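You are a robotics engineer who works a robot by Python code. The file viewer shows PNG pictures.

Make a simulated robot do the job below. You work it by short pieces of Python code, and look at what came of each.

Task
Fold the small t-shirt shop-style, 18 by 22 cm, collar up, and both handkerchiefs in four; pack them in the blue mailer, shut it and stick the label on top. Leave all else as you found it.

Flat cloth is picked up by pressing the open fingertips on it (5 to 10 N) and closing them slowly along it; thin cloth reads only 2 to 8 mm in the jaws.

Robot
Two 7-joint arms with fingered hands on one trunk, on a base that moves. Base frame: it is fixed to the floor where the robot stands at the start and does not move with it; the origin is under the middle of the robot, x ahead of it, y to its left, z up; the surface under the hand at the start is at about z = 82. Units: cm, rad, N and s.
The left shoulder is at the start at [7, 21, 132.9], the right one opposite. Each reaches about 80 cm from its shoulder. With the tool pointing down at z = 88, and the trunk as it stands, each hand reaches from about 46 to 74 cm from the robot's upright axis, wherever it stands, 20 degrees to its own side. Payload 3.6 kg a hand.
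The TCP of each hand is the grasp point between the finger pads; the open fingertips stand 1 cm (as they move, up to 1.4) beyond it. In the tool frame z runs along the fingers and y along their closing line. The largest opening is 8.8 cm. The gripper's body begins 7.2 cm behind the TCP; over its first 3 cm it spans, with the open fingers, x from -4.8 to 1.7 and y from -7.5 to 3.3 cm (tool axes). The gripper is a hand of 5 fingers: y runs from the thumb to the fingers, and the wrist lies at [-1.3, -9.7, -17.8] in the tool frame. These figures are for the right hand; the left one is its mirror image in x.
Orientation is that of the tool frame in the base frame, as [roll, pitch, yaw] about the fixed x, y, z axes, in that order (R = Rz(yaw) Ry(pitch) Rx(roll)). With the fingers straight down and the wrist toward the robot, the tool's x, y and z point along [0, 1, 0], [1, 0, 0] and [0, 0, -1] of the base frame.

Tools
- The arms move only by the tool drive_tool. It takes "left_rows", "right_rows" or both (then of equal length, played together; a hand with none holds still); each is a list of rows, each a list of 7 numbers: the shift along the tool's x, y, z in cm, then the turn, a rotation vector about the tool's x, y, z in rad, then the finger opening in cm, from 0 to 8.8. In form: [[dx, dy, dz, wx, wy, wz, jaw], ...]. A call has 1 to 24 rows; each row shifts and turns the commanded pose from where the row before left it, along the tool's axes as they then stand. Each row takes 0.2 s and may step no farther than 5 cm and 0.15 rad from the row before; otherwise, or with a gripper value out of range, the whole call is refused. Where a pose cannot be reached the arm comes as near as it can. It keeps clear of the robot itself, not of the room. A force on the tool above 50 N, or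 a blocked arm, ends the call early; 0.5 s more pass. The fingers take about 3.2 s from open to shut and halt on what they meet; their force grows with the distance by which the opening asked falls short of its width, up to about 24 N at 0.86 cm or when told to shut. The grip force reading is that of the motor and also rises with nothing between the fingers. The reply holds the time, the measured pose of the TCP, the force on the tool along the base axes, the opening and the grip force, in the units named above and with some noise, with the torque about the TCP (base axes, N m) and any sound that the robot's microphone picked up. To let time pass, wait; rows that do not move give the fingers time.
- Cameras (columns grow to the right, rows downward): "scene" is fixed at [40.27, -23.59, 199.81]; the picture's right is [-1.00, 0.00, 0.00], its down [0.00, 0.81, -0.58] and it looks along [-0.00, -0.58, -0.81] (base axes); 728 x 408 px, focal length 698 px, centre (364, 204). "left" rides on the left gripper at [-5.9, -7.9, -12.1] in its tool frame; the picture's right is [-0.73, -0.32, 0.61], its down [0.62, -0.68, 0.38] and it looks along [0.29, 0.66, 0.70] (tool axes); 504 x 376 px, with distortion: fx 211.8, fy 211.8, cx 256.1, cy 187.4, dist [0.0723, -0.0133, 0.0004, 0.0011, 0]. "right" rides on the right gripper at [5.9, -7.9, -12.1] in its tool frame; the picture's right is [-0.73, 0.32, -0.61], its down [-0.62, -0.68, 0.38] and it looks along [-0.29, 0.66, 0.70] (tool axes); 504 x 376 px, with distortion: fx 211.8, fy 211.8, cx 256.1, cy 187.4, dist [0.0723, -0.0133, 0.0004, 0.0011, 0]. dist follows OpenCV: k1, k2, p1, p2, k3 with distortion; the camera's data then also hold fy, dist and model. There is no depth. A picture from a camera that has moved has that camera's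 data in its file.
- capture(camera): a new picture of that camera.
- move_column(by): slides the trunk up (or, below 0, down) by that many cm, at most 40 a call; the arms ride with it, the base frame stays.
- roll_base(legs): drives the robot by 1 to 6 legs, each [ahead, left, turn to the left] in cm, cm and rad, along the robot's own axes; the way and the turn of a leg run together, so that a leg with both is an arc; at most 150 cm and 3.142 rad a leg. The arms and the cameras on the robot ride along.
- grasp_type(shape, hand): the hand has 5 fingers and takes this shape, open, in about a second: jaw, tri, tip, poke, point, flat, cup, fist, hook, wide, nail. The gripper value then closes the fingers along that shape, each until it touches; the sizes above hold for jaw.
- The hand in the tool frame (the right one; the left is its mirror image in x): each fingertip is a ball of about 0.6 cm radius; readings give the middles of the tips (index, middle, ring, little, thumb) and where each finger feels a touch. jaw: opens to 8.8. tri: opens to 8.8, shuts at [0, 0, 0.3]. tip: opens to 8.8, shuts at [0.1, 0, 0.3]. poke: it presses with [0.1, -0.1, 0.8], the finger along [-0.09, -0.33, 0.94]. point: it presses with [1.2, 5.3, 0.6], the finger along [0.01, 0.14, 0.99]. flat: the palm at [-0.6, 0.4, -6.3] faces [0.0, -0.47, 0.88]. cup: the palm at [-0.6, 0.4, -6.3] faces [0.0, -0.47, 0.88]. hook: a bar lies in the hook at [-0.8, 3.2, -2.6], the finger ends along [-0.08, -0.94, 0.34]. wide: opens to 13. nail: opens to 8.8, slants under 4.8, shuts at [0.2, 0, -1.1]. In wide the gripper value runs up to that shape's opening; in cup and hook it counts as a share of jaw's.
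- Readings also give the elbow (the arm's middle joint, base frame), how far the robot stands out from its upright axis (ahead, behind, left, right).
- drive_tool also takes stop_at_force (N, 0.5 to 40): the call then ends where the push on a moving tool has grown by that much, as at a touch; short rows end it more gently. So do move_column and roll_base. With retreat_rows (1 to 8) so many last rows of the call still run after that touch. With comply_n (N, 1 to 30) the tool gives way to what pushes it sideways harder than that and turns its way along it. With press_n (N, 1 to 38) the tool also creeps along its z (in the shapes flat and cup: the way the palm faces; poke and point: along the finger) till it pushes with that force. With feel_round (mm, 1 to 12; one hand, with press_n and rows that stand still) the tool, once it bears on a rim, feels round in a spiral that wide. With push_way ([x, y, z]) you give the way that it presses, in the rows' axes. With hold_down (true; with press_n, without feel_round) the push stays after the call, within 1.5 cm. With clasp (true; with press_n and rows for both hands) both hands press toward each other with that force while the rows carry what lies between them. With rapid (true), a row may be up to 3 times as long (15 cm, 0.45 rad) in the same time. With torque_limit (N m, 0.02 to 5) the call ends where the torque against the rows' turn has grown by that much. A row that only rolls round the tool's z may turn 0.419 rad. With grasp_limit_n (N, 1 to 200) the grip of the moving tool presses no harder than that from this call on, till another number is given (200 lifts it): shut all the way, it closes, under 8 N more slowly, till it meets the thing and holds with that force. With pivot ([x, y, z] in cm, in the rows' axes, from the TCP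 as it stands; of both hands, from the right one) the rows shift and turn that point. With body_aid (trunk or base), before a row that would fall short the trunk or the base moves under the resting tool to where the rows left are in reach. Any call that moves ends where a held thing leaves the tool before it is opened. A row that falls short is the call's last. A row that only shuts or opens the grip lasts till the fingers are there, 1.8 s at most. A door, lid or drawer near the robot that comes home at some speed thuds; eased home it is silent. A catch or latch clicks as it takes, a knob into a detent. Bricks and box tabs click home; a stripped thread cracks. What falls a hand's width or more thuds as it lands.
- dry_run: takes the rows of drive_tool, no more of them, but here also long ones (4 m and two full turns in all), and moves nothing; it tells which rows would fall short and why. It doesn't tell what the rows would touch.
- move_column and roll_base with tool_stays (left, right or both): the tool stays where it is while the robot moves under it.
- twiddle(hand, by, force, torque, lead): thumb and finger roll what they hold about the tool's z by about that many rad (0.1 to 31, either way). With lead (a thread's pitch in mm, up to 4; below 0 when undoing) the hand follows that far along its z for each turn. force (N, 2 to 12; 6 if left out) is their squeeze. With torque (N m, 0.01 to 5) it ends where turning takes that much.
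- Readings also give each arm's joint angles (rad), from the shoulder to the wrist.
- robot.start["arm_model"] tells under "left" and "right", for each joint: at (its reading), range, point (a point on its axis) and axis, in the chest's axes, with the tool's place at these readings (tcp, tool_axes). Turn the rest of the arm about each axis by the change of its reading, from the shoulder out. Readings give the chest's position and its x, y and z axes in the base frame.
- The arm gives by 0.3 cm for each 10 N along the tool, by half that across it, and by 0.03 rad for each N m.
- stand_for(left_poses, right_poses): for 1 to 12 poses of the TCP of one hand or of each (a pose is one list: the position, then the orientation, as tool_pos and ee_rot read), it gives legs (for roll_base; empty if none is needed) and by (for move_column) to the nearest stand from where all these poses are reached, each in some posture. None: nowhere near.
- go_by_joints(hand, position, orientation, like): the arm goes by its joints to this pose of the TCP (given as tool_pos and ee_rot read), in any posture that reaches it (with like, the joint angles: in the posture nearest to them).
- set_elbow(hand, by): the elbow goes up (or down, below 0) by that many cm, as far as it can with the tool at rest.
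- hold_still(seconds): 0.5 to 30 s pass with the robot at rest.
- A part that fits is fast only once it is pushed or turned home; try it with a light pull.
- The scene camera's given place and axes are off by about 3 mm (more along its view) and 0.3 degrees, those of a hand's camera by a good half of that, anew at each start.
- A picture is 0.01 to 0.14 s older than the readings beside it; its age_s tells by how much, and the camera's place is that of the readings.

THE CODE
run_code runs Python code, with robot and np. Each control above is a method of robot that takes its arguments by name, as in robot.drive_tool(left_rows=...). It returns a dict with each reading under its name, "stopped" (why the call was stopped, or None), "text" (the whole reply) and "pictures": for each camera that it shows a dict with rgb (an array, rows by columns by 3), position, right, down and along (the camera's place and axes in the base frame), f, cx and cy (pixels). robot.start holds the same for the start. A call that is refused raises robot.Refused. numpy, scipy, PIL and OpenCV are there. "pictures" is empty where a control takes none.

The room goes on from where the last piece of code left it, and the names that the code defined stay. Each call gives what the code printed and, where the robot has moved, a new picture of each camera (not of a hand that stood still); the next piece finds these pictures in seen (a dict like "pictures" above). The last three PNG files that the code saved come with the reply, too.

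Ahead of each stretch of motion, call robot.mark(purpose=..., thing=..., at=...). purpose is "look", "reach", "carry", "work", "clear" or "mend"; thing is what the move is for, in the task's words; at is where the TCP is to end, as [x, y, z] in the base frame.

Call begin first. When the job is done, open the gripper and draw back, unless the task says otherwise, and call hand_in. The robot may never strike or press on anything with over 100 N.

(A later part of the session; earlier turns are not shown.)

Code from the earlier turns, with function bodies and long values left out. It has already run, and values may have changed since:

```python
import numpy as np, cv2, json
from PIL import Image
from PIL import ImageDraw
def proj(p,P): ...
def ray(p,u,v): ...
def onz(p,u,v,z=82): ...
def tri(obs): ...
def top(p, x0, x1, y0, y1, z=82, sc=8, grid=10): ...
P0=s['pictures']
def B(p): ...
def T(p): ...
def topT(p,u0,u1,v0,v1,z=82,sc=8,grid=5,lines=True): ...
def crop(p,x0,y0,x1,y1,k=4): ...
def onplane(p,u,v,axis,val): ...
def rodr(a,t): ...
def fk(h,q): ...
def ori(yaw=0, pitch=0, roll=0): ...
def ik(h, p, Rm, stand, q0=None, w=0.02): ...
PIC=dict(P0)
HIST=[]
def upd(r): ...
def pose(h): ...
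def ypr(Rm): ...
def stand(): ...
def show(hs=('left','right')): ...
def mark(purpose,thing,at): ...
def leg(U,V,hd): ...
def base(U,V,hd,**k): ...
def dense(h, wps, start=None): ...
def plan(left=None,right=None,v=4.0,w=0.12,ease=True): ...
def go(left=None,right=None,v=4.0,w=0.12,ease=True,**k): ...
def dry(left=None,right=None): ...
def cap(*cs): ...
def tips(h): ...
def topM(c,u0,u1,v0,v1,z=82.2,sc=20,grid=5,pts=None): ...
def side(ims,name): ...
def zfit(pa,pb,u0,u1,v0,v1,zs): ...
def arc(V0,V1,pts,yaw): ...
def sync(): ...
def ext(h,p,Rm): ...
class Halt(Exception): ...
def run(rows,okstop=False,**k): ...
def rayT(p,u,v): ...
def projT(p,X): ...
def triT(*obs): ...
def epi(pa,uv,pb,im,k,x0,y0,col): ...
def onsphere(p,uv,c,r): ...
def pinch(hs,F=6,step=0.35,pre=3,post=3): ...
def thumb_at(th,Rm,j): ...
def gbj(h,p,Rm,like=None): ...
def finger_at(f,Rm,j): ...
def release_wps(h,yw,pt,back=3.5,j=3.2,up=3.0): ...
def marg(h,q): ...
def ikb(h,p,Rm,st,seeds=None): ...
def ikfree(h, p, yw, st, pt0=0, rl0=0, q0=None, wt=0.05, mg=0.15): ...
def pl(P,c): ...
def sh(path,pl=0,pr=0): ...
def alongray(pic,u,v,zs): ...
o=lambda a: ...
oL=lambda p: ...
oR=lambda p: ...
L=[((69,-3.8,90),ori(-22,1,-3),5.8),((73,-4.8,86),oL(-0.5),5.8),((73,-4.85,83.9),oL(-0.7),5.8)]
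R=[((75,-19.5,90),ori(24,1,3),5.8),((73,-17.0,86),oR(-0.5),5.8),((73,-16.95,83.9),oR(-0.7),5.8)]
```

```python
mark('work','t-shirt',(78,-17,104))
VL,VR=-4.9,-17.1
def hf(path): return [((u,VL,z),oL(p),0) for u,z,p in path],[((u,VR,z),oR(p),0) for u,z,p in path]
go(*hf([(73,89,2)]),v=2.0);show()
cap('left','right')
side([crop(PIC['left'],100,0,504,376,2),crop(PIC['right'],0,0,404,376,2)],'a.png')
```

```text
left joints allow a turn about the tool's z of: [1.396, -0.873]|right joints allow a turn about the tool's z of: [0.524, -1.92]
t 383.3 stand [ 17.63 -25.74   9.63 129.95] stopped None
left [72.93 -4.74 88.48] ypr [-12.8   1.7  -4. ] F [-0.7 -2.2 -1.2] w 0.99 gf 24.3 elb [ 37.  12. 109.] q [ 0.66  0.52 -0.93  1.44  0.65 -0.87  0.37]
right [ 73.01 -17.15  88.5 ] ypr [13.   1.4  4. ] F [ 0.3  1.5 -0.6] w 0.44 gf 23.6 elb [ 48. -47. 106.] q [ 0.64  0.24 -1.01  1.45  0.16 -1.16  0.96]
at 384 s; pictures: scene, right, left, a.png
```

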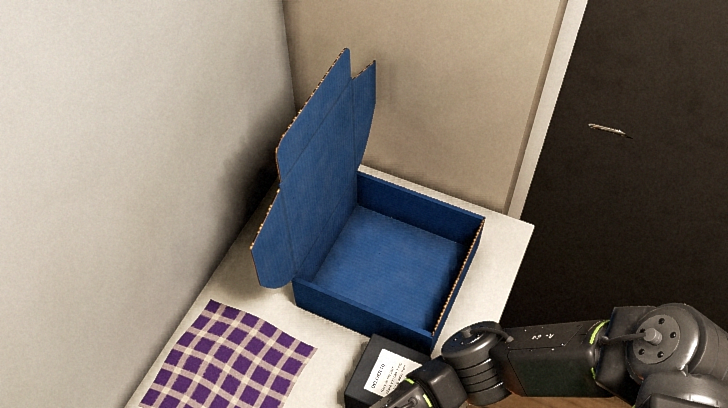

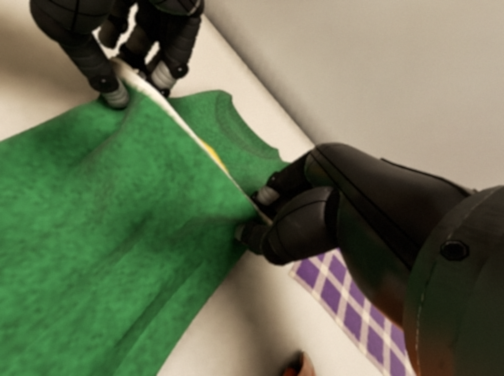

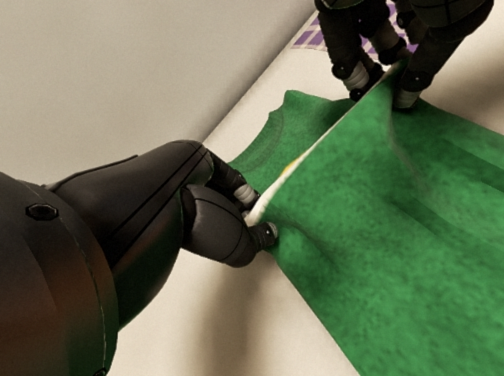

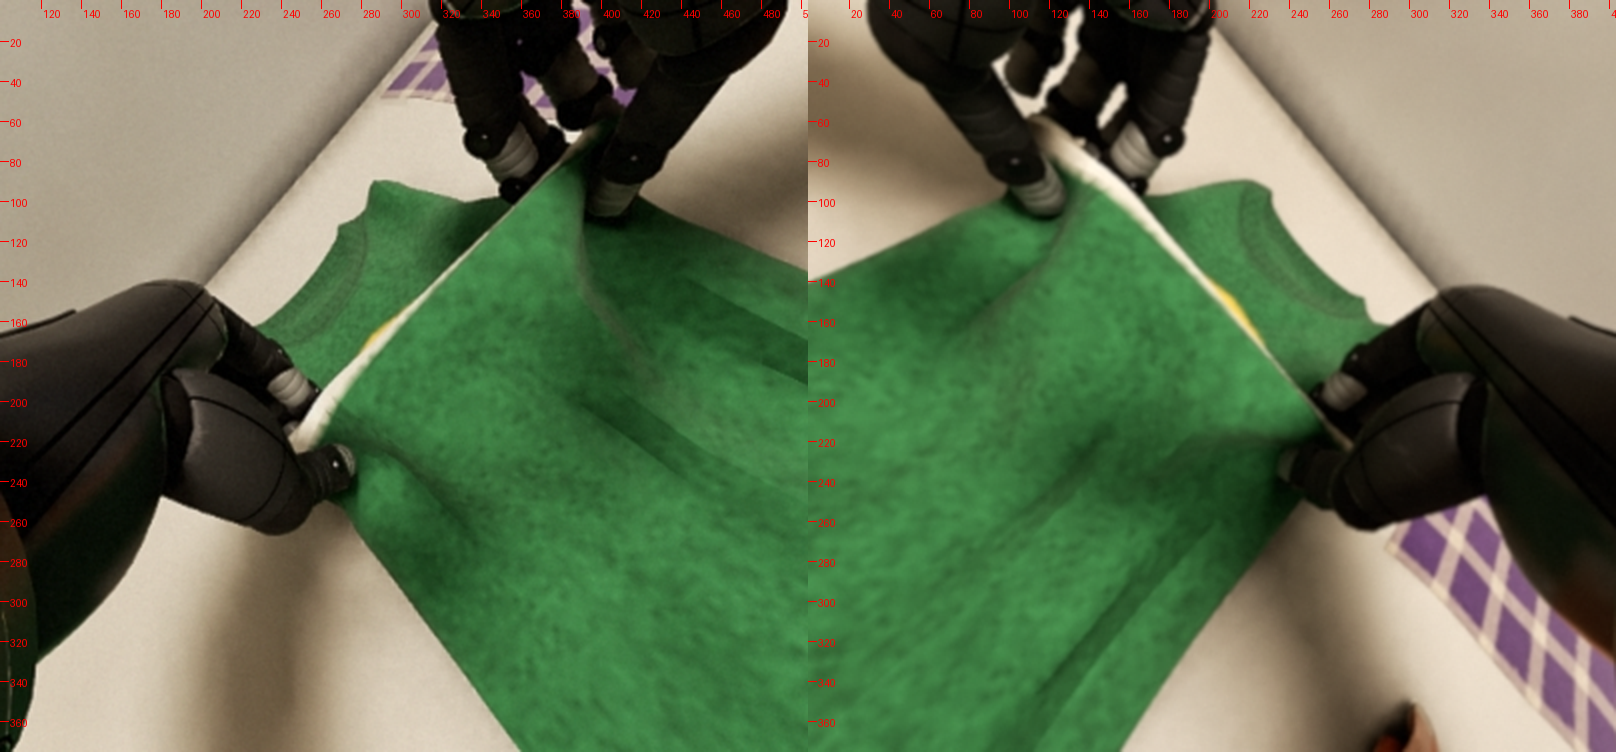

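```python
mark('mend','t-shirt',(73,-15.9,83.3))
go(*hf([(73,83.6,-0.5)]),v=2.2)
r=run({'right_rows':[[0,0,0,0,0,0,round(float(j),2)] for j in [0,0]+list(np.linspace(0.6,5.0,9))+[5.0]]},press_n=7,okstop=True)
oR2=lambda p:ori(17,p,3)
go(right=[((73,-16.9,84.6),oR2(-0.5),5.6),((73,-16.0,84.8),oR2(-0.7),7.2),((73,-15.8,83.8),oR2(-0.7),7.2)],v=0.5,okstop=True)
r=pinch(['right'],F=11.5,step=0.45,pre=4)
cap('left','right')
side([crop(PIC['left'],100,0,504,376,2),crop(PIC['right'],0,0,404,376,2)],'a.png')
```

```text
left joints allow a turn about the tool's z of: [1.047, -1.222]|right joints allow a turn about the tool's z of: [0.698, -1.571]
right joints allow a turn about the tool's z of: [0.698, -1.571]
right joints allow a turn about the tool's z of: [0.873, -1.396]
right joints allow a turn about the tool's z of: [0.873, -1.396]
t 398.4 stand [ 17.62 -25.74   9.63 129.96] stopped None
right [ 72.91 -15.62  83.42] ypr [16.8 -0.5  3.5] F [ 1.3 -1.7 11.9] w 0.62 gf 23.5 elb [ 48. -44. 106.] q [ 0.64  0.15 -1.03  1.21  0.17 -0.99  0.89]
[[0.57, 1.0, 0.31], [-0.91, 0.9, 0.29], [-2.29, 0.62, 0.03], [-3.58, 0.61, -0.96], [0.28, -0.58, 0.15]] []
at 399 s; pictures: scene, right, left, a.png
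```

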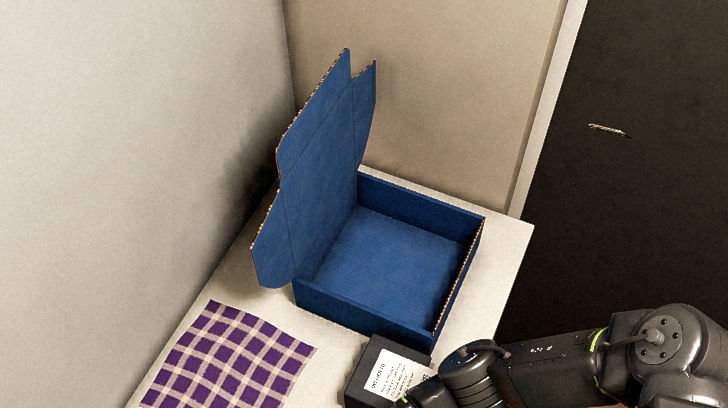

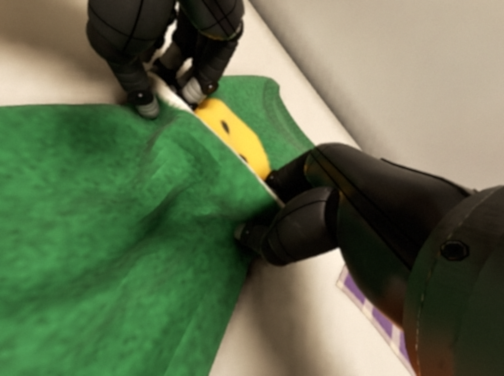

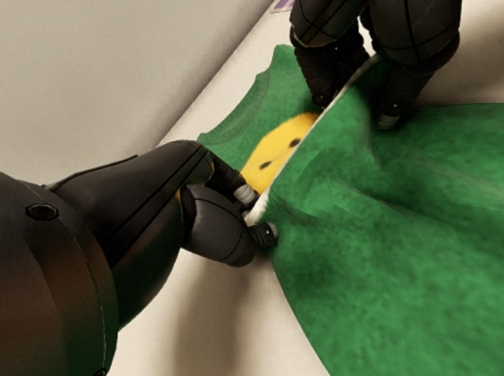

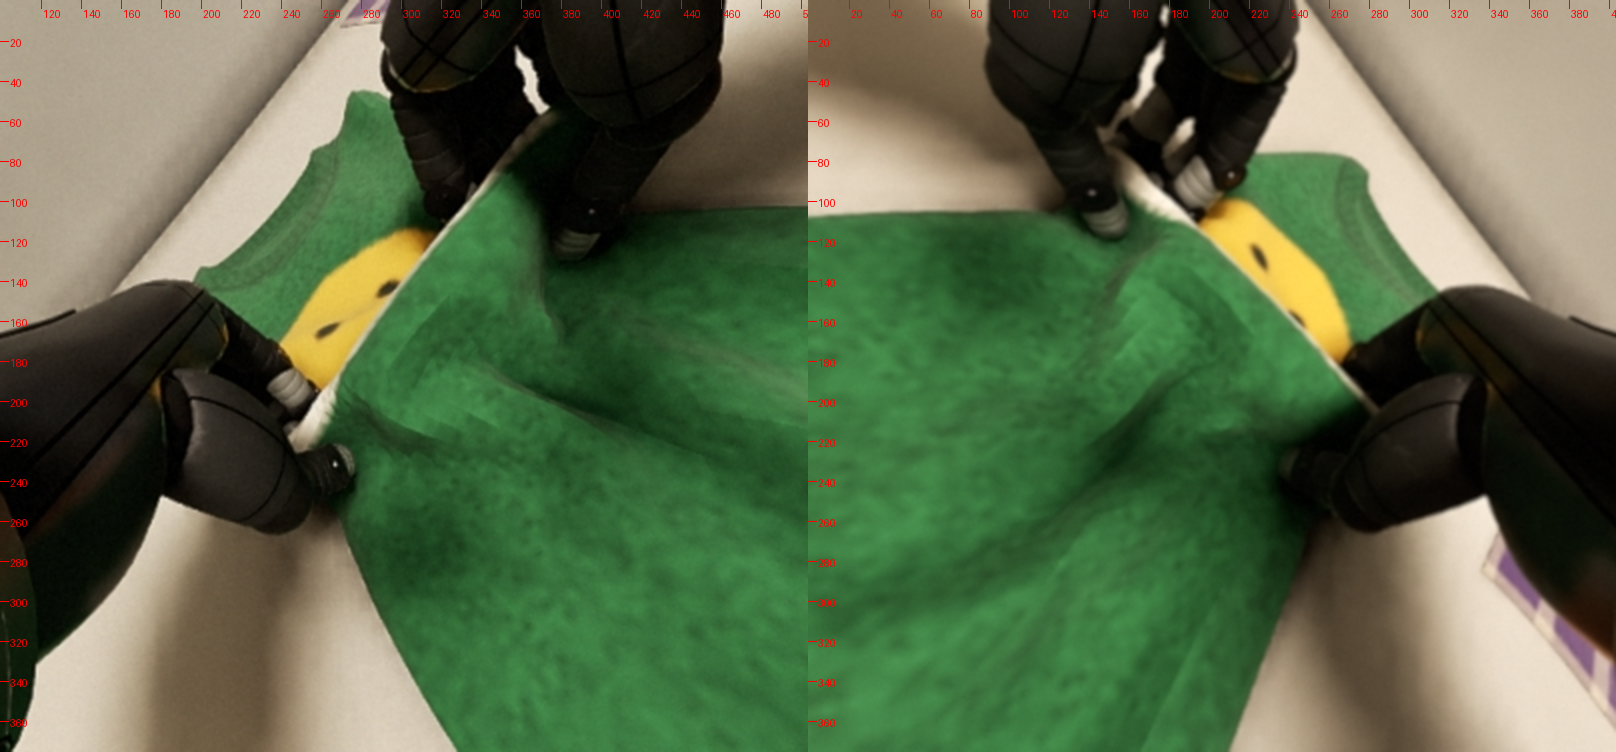

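```python
def camtool(pic,h):
    # tool pose (table frame) from that hand's camera data
    s=1 if h=='right' else -1
    Mt=np.array([[-0.73,0.32*s,-0.61*s],[-0.62*s,-0.68,0.38],[-0.29*s,0.66,0.70]]).T
    Mw=np.array([T(pic['right']),T(pic['down']),T(pic['along'])]).T
    u,_,vt=np.linalg.svd(Mw@Mt.T);Rm=u@vt
    return T(pic['position'])-Rm@np.array([5.9*s,-7.9,-12.1]),Rm
def planeview(pic,p,Rm,x=0,y0=-20,y1=10,z0=-26,z1=4,sc=20):
    ys=y0+(np.arange(int((y1-y0)*sc))+.5)/sc;zs=z0+(np.arange(int((z1-z0)*sc))+.5)/sc
    Z,Y=np.meshgrid(zs,ys,indexing='ij');P=p+np.stack([np.full_like(Y,x),Y,Z],-1)@Rm.T
    uv=np.nan_to_num(proj(pic,B(P)),nan=-99).astype(np.float32)
    im=Image.fromarray(np.clip((cv2.remap(pic['rgb'],uv[...,0],uv[...,1],cv2.INTER_CUBIC)/255.)**0.6*255,0,255).astype(np.uint8));d=ImageDraw.Draw(im,'RGBA')
    for y in range(y0,y1,2): d.line([((y-y0)*sc,0),((y-y0)*sc,im.height)],fill=(0,255,255,70));d.text(((y-y0)*sc+2,2),str(y),fill=(255,0,0))
    for z in range(z0,z1,2): d.line([(0,(z-z0)*sc),(im.width,(z-z0)*sc)],fill=(0,255,255,70));d.text((2,(z-z0)*sc+2),str(z),fill=(255,0,0))
    return im
good=[]
for i,H in enumerate(HIST):
    if 'left' in H and 'right' in H:
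        for a,b in(('left','right'),('right','left')):
            p,Rm=camtool(H[b],b);c=T(H[a]['position']);d=Rm.T@(c-p)
            uv=projT(H[a],p+Rm@[0,-6,-10]);uv2=projT(H[a],p)
            if abs(d[0])>0.8*np.linalg.norm(d-[0,-4,-6]) and 0<uv[0]<504 and 0<uv[1]<376 and 0<uv2[0]<504 and 0<uv2[1]<376: good.append((i,a,d.round(0),np.round(uv)))
for g in good: print(g)
```

```text
(81, 'left', array([ 36.,   5., -10.]), array([106.,  38.]))
at 399 s; pictures: none, as the robot has not moved
```

```python
H=HIST[81];p,Rm=camtool(H['right'],'right');print(p)
a=planeview(H['left'],p,Rm,0.5,sc=24)
p,Rm=pose('right');b=planeview(PIC['left'],p,Rm,0.3,sc=24)
side([a,b],'a.png')
```

```text
[ 76.19 -21.6   97.91]
at 399 s; pictures: a.png
```

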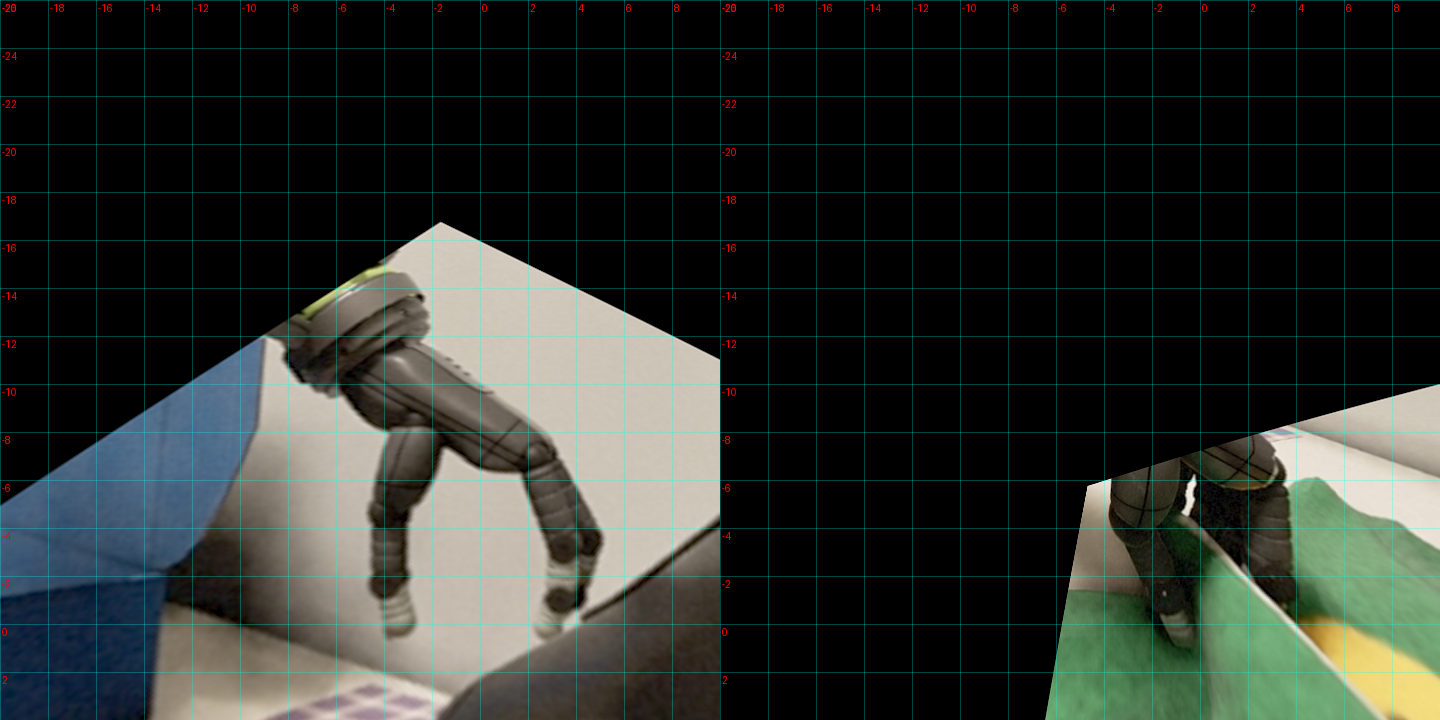

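```python
mark('work','t-shirt',(79,-16,103))
VL,VR=-4.9,-16.0
def hf(path): return [((u,VL,z),oL(p),0) for u,z,p,du,dz in path],[((u+du,VR,z+dz),oR2(p),0) for u,z,p,du,dz in path]
path=[(73,87.5,1,0,-1.0),(73.5,96,6,0,-1.1),(78.5,104.5,16,0.2,-1.1)]
dry(*hf(path))
go(*hf(path),v=[2,3,3]);show()
cap('left','right')
side([crop(PIC['left'],100,0,504,376,2),crop(PIC['right'],0,0,404,376,2)],'a.png')
```

```text
every row is in reach
left fingertips at the last pose, as now bent (base frame): [[70.0, -38.6, 104.4], [70.5, -37.6, 104.4], [71.1, -36.3, 104.3], [71.8, -35.1, 105.3], [68.7, -37.5, 104.2]]
right fingertips at the last pose, as now bent (base frame): [[65.8, -47.2, 102.7], [65.4, -48.8, 102.7], [64.8, -50.3, 102.7], [64.3, -51.5, 103.7], [64.0, -47.4, 102.5]]
left joints allow a turn about the tool's z of: [1.571, -0.698]|right joints allow a turn about the tool's z of: [0.349, -2.094]
t 401.8 stand [ 17.63 -25.75   9.63 129.97] stopped None
left [ 78.52  -4.89 104.41] ypr [-13.   15.9  -4.3] F [-0.4 -2.4 -2. ] w 0.68 gf 23.7 elb [ 39.  13. 112.] q [ 0.81  0.54 -0.79  1.61  0.68 -0.95  0.38]
right [ 78.81 -16.04 102.8 ] ypr [17.  15.4  2.8] F [-0.3  0.9 -0.3] w 0.31 gf 23.4 elb [ 52. -47. 110.] q [ 0.8   0.26 -0.92  1.6   0.15 -1.22  0.85]
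at 402 s; pictures: scene, right, left, a.png
```

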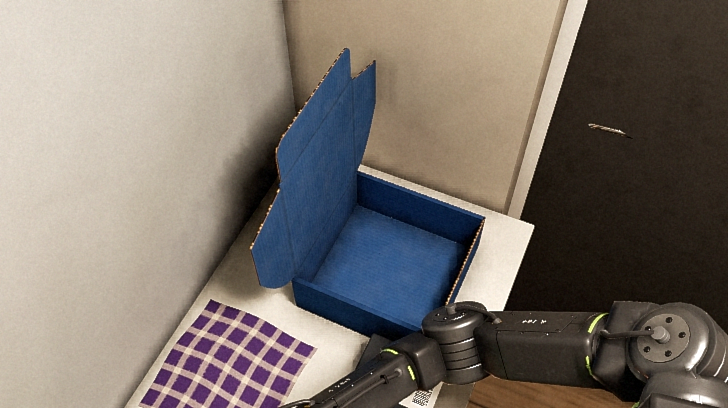

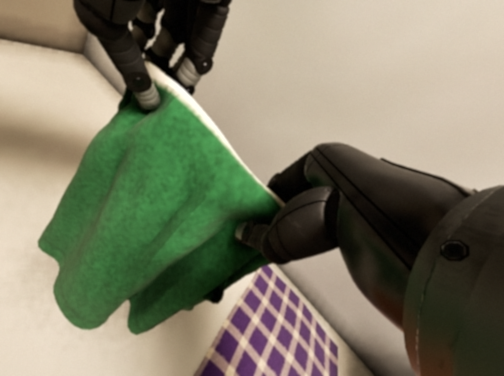

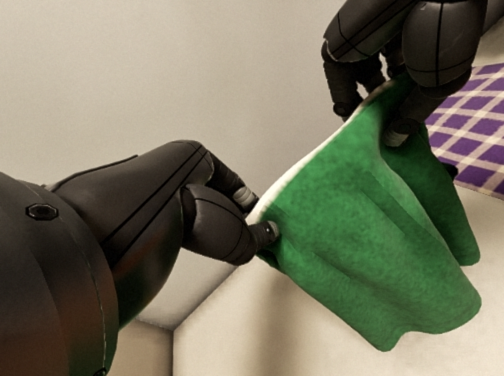

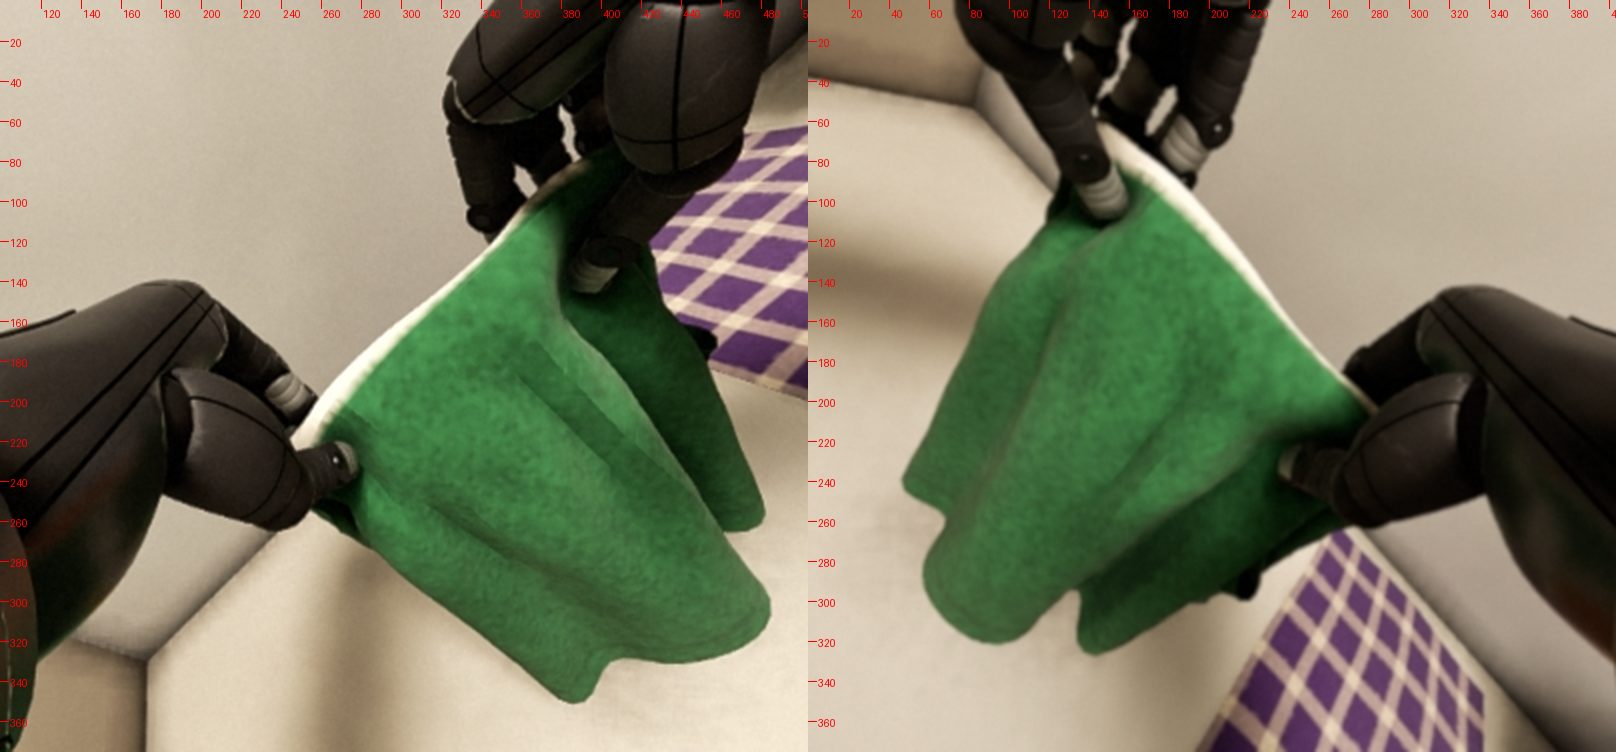

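```python
for a,b in(((386,351),(46,243)),((401,329),(68,262)),((460,325),(62,303)),((483,305),(85,321)),((478,262),(140,327))):
    print(triT((PIC['left'],*a),(PIC['right'],*b)))
print(alongray(PIC['right'],218,298,[96,92,88,84]),alongray(PIC['left'],457,173,[96,92,88,84]))
```

```text
(array([75.87, -4.06, 84.59]), [0.44, 0.44])
(array([76.43, -6.67, 83.88]), [0.32, 0.32])
(array([ 73.02, -10.44,  88.1 ]), [0.31, 0.31])
(array([ 72.97, -12.72,  88.82]), [0.4, 0.4])
(array([ 75.86, -16.37,  86.58]), [0.55, 0.55])
[array([ 78. , -18.7,  96. ]), array([ 80.7, -19.9,  92. ]), array([ 83.4, -21. ,  88. ]), array([ 86.1, -22.2,  84. ])] [array([ 77.2, -18.7,  96. ]), array([ 79.5, -21.2,  92. ]), array([ 81.8, -23.7,  88. ]), array([ 84.1, -26.2,  84. ])]
at 402 s; pictures: none, as the robot has not moved
```

```python
mark('work','t-shirt',(57.5,-16,84.2))
path=[(81.5,103.8,26,0.5,-1.0),(79.5,101,28,0.5,-1.0),(68.5,93,30,0.8,-0.7),(56.3,84.6,30,1.1,-0.2)]
dry(*hf(path))
go(*hf(path[:3]),v=[2.2,2.2,2.6]);show()
cap('left','right');a=[crop(PIC['left'],100,0,504,376,1),crop(PIC['right'],0,0,404,376,1)]
go(*hf(path[3:]),v=2.4);show()
cap('left','right')
side(a+[crop(PIC['left'],100,0,504,376,1),crop(PIC['right'],0,0,404,376,1)],'a.png')
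```

```text
every row is in reach
left fingertips at the last pose, as now bent (base frame): [[49.9, -29.1, 84.8], [50.3, -28.2, 84.6], [51.0, -26.8, 84.5], [51.4, -25.5, 85.4], [48.6, -28.2, 84.3]]
right fingertips at the last pose, as now bent (base frame): [[46.5, -38.5, 84.5], [46.0, -39.7, 84.4], [45.3, -41.1, 84.4], [44.7, -42.4, 85.2], [44.9, -38.4, 84.0]]
left joints allow a turn about the tool's z of: [5.236, -1.047]|right joints allow a turn about the tool's z of: [0.873, -5.934]
t 405.7 stand [ 17.63 -25.75   9.63 130.01] stopped None
left [68.68 -4.87 92.9 ] ypr [-13.2  30.1  -3.5] F [ 0.6 -1.4 -0.7] w 0.66 gf 24.0 elb [ 26.  13. 105.] q [ 0.2   0.61 -0.63  1.82  0.19 -0.47  0.51]
right [ 69.38 -15.94  92.22] ypr [17.3 29.9  3. ] F [-0.7  0.4  0.7] w 0.22 gf 24.0 elb [ 42. -50. 103.] q [ 0.38  0.3  -1.03  1.73 -0.52 -0.97  1.2 ]
left joints allow a turn about the tool's z of: [4.538, -0.698]|right joints allow a turn about the tool's z of: [0.873, -2.094]
t 408.3 stand [ 17.63 -25.75   9.63 129.93] stopped None
left [56.25 -4.97 84.7 ] ypr [-12.8  30.1  -4.4] F [ 0.5 -1.6 -0.6] w 0.66 gf 23.5 elb [ 14.  11. 104.] q [-0.28  0.58 -0.45  1.88 -0.04 -0.21  0.51]
right [ 57.31 -15.93  84.42] ypr [16.7 29.9  3. ] F [0.1 0.4 1.2] w 0.22 gf 23.9 elb [ 33. -51. 100.] q [ 0.09  0.28 -1.14  1.71 -0.93 -0.98  1.44]
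at 409 s; pictures: scene, right, left, a.png
```

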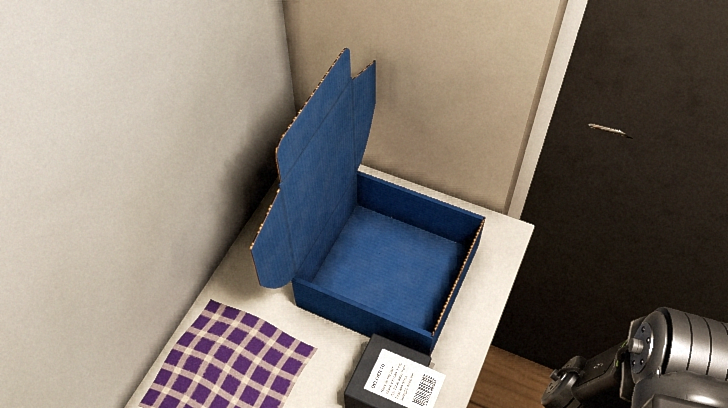

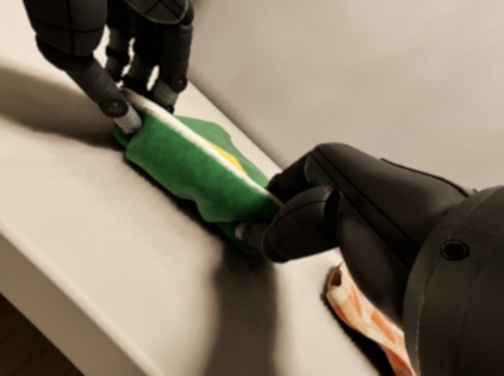

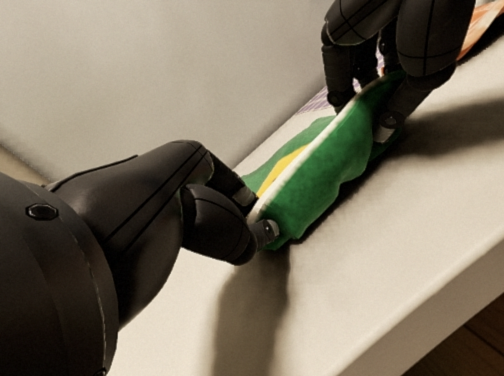

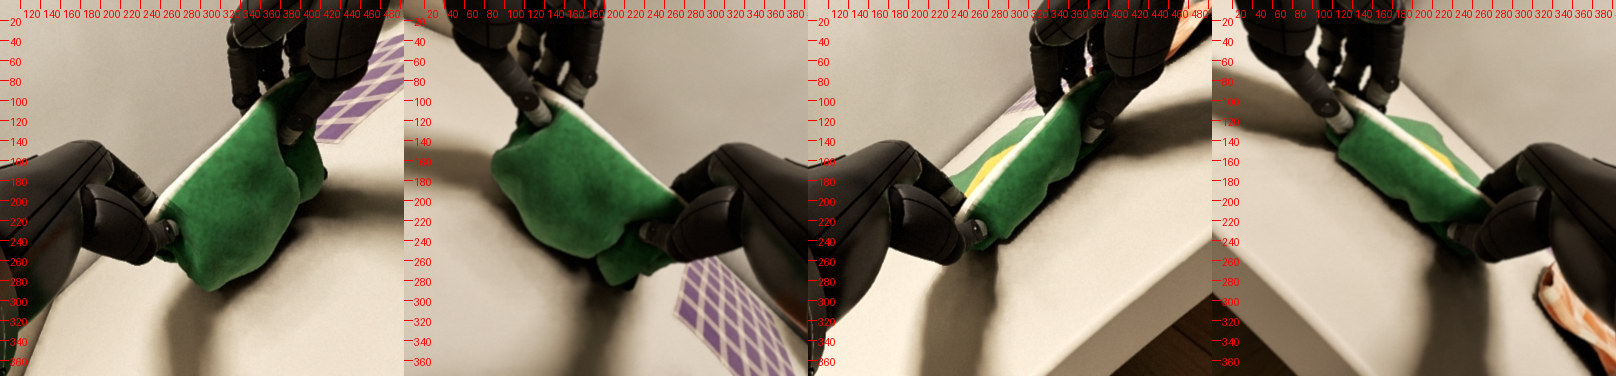

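```python
def release2(h,yw,pt,rl,back=4.2,j=3.4,up=3.0,dz=-0.6):
    p,Rm=pose(h);th=p-thumb_at([0,0,0],Rm,0)
    f=np.array([1.,0,0]);Z=np.array([0,0,1.]);th1=th-0.3*f+dz*Z
    o=lambda a:ori(yw,a,rl)
    return [(thumb_at(th1,o(pt),1.4),o(pt),1.4),(thumb_at(th1-0.6*f,o(pt-1),j-.2),o(pt-1),j-.2),
          (thumb_at(th1-back*f+0.1*Z,o(pt*.8),j),o(pt*.8),j),(thumb_at(th1-(back+1)*f+up*Z,o(pt*.5),j),o(pt*.5),j)]
mark('clear','t-shirt',(54,-16,88))
WL=release2('left',-13,30,-4,dz=-0.8);WR=release2('right',17,30,3,back=5,dz=-0.6)
go(WL[:1],WR[:1],v=0.3,okstop=True)
go(WL[1:],WR[1:],v=[0.35,1.2,1.5],okstop=True)
show()
cap('left','right')
side([crop(PIC['left'],100,0,504,376,2),crop(PIC['right'],0,0,404,376,2)],'a.png')
```

```text
left joints allow a turn about the tool's z of: [4.538, -0.698]|right joints allow a turn about the tool's z of: [0.873, -2.094]
left joints allow a turn about the tool's z of: [0.873, -1.222]|right joints allow a turn about the tool's z of: [0.524, -4.887]
t 412.3 stand [ 17.63 -25.75   9.63 129.94] stopped None
left [52.5  -5.35 87.17] ypr [-12.9  15.2  -3.7] F [ 0.1 -1.4 -0.7] w 3.23 gf 0.1 elb [ 14.  15. 106.] q [-0.25  0.73 -0.52  2.14  0.08 -0.65  0.55]
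right [ 52.67 -15.45  87.12] ypr [17.2 15.1  2.8] F [-0.2  0.1 -0.4] w 3.3 gf 0.1 elb [ 32. -50. 100.] q [ 0.06  0.25 -1.11  1.94 -0.59 -1.22  1.1 ]
at 412 s; pictures: scene, right, left, a.png
```

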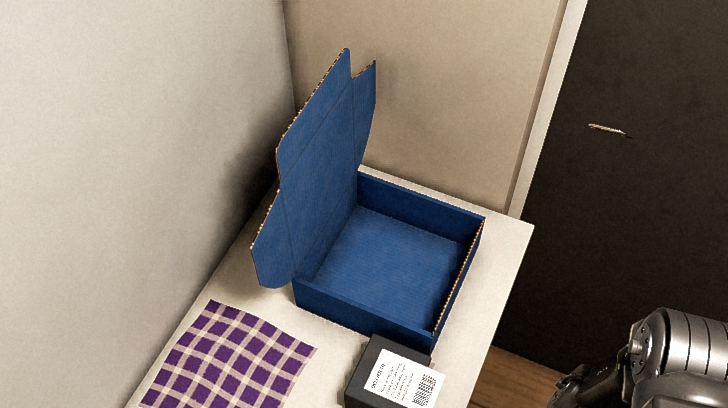

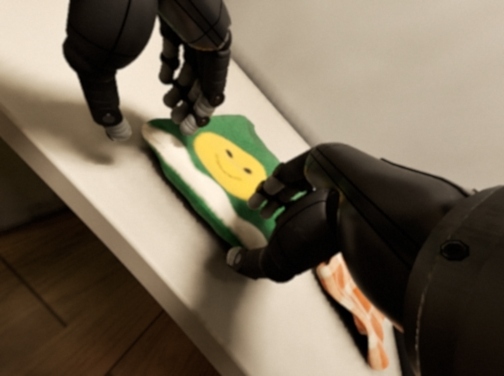

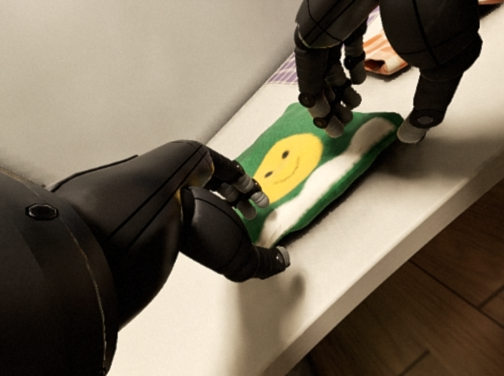

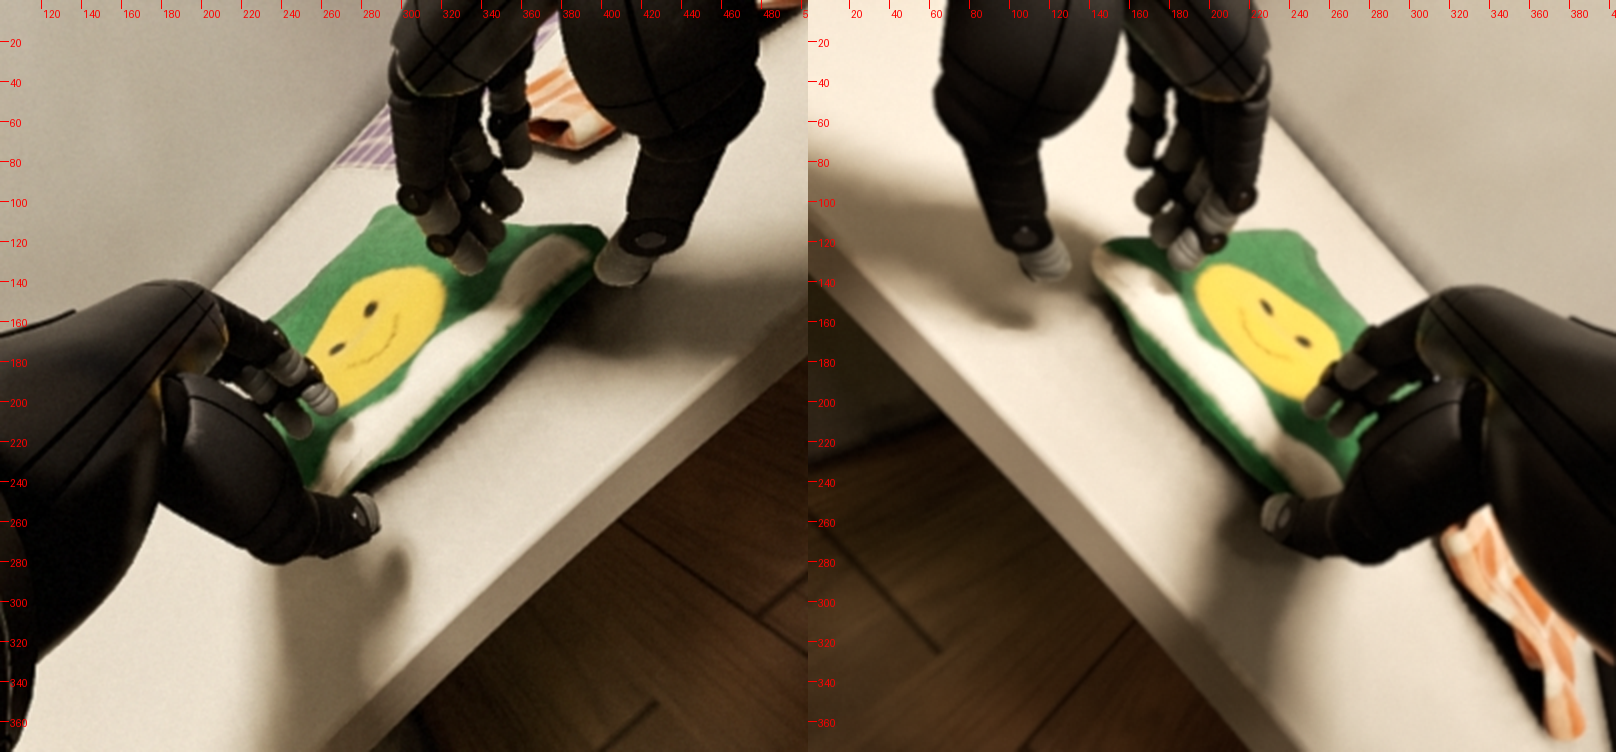

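```python
mark('reach','purple handkerchief',(80,-30,90))
L=[((55,-3,93),ori(-16,8,-2),3.4),((66,1,97),ori(-20,2,0),3.6)]
R=[((56,-18,93),ori(18,10,2),3.4),((67,-23,97),ori(18,4,0),3.6)]
dry(L,R)
go(L,R,v=4.2);show()
cap('left','right')
side([crop(PIC['left'],200,0,504,376,2),crop(PIC['right'],0,0,304,376,2)],'a.png')
side([topM('left',48,84,-30,6,sc=20,z=84),topM('right',48,84,-30,6,sc=20,z=84)],'b.png')
```

```text
right hand would fall short: row 2 (row 2: the arm would meet the robot's body; short by 2.1 cm and 0.017 rad; another posture of the arm reaches the last pose; with body_aid the robot looks for a place from which the rows are in reach)
left fingertips at the last pose, as now bent (base frame): [[61.5, -29.0, 96.7], [62.5, -28.1, 96.7], [63.5, -27.1, 97.0], [64.5, -26.3, 98.0], [58.7, -25.4, 96.6]]
right fingertips at the last pose, as now bent (base frame): [[53.4, -49.0, 96.8], [53.2, -50.4, 96.7], [53.0, -51.8, 97.0], [53.0, -53.1, 98.1], [48.7, -48.9, 96.5]]
right hand out of reach, approached as far as the arm can: row 5 (row 5: the arm would meet the robot's body; short by 1.8 cm and 0.017 rad)|left joints allow a turn about the tool's z of: [2.443, -0.524]|right joints allow a turn about the tool's z of: [0.0, -4.014]
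t 414.6 stand [ 17.63 -25.75   9.63 129.93] stopped None
left [64.02  0.46 96.83] ypr [-19.6   2.9  -0.4] F [-0.4 -1.4 -0.7] w 3.5 gf 0.1 elb [ 29.  19. 110.] q [ 0.42  0.8  -0.63  1.97  0.75 -1.09  0.24]
right [ 63.54 -21.56  96.41] ypr [18.4  5.5  0.6] F [ 0.6 -0.3  0. ] w 3.5 gf 0.1 elb [ 30. -39. 100.] q [ 0.02 -0.15 -0.4   2.08 -0.26 -1.41  0.15]
at 415 s; pictures: scene, right, left, a.png, b.png
```

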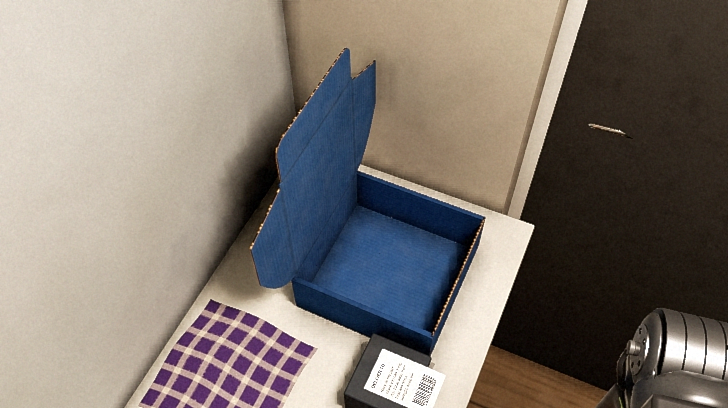

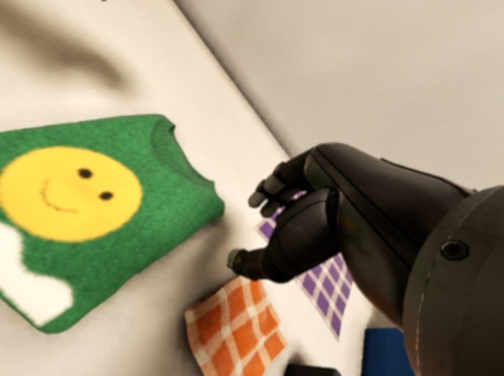

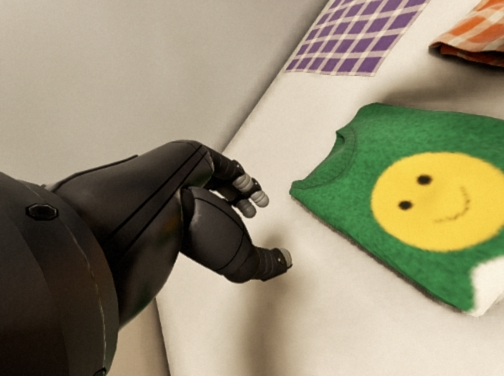

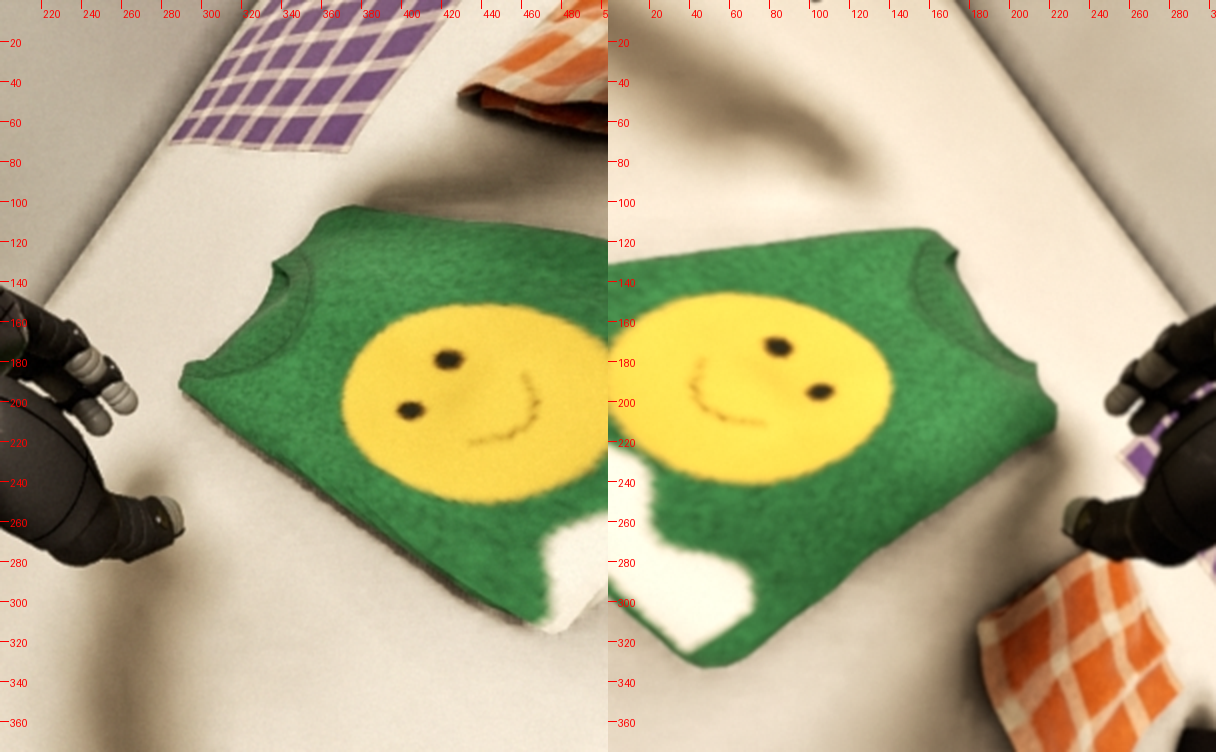

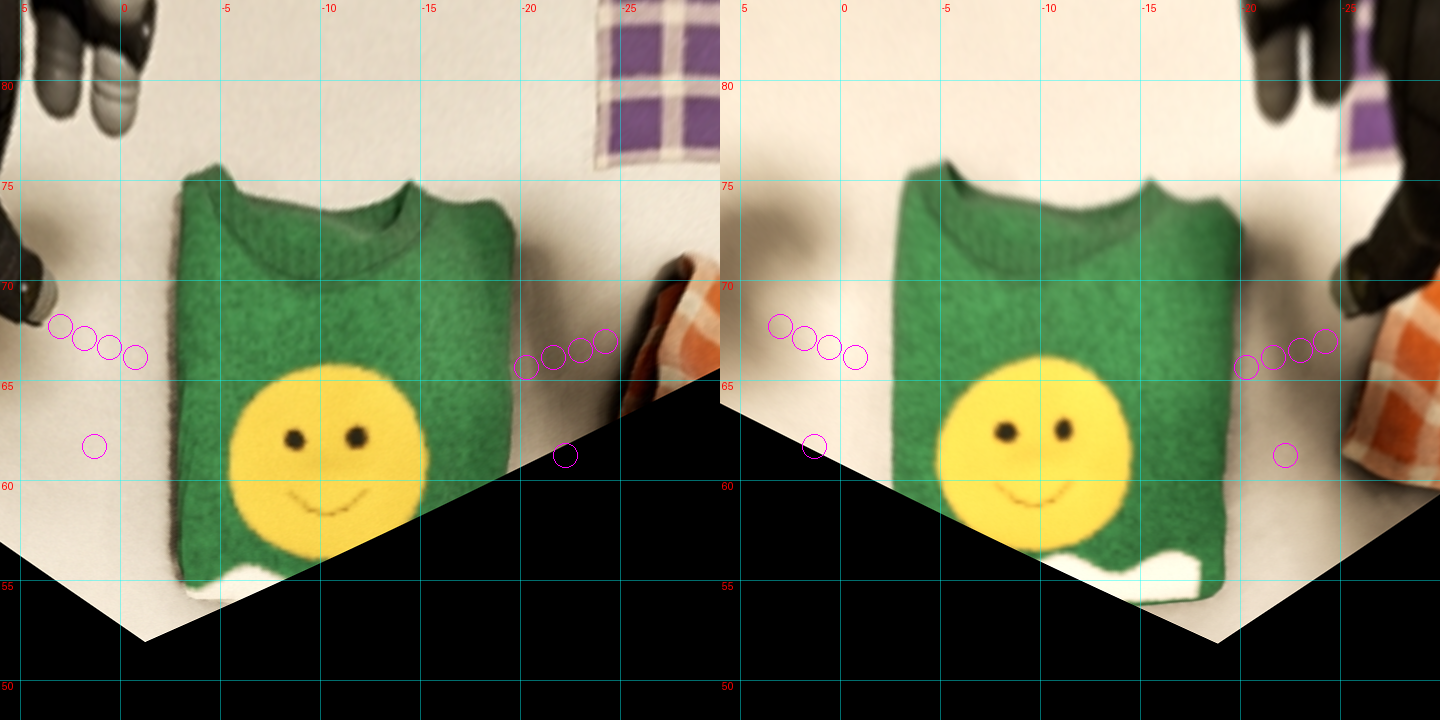

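```python
mark('reach','purple handkerchief',(88.9,-28.4,83.2))
L=[((74,-9,94),ori(-8,8),4.2)]
R=[((68,-26,96),ori(14,22),4.0)]
dry(L,R)
go(L,R,v=4.2);show()
base(25,-31,0)
upd(robot.move_column(by=-4.5));show()
cap()
side([topM('left',70,103,-52,-8,sc=18),topM('right',70,103,-52,-8,sc=18)],'b.png')
```

```text
every row is in reach
left fingertips at the last pose, as now bent (base frame): [[64.9, -41.2, 94.0], [65.7, -40.0, 94.0], [66.4, -38.8, 94.3], [67.2, -37.8, 95.4], [61.2, -38.2, 93.4]]
right fingertips at the last pose, as now bent (base frame): [[52.9, -52.3, 96.6], [52.7, -53.7, 96.5], [52.3, -55.0, 96.9], [51.8, -56.3, 97.8], [48.4, -51.9, 94.9]]
left joints allow a turn about the tool's z of: [1.92, -0.698]|right joints allow a turn about the tool's z of: [0.524, -5.061]
t 416.8 stand [ 17.63 -25.75   9.63 129.93] stopped None
left [73.96 -9.06 94.01] ypr [-8.1  7.9  0. ] F [-0.9 -0.1  0.2] w 4.09 gf 0.0 elb [ 37.   8. 106.] q [ 0.56  0.36 -0.75  1.62  0.3  -1.08  0.47]
right [ 68.   -26.07  95.98] ypr [13.8 21.8  0.2] F [-0.7  0.3  0.5] w 3.89 gf 0.0 elb [ 32. -49. 100.] q [ 0.02  0.18 -0.47  2.07 -0.28 -1.07  0.51]
t 419.7 stand [ 24.81 -30.79   0.35 125.4 ] stopped None
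left [ 83.31 -23.61  89.59] ypr [-17.5   7.9   0.1] F [-0.5 -0.6 -1.3] w 4.09 gf 0.0 elb [ 49.  -1. 102.] q [ 0.56  0.36 -0.74  1.62  0.3  -1.09  0.47]
right [ 74.61 -39.4   91.48] ypr [ 4.4 21.8  0.2] F [-0.   0.3  0.7] w 3.89 gf 0.1 elb [ 35. -56.  95.] q [ 0.02  0.18 -0.47  2.07 -0.28 -1.07  0.51]
at 420 s; pictures: scene, right, left, b.png
```

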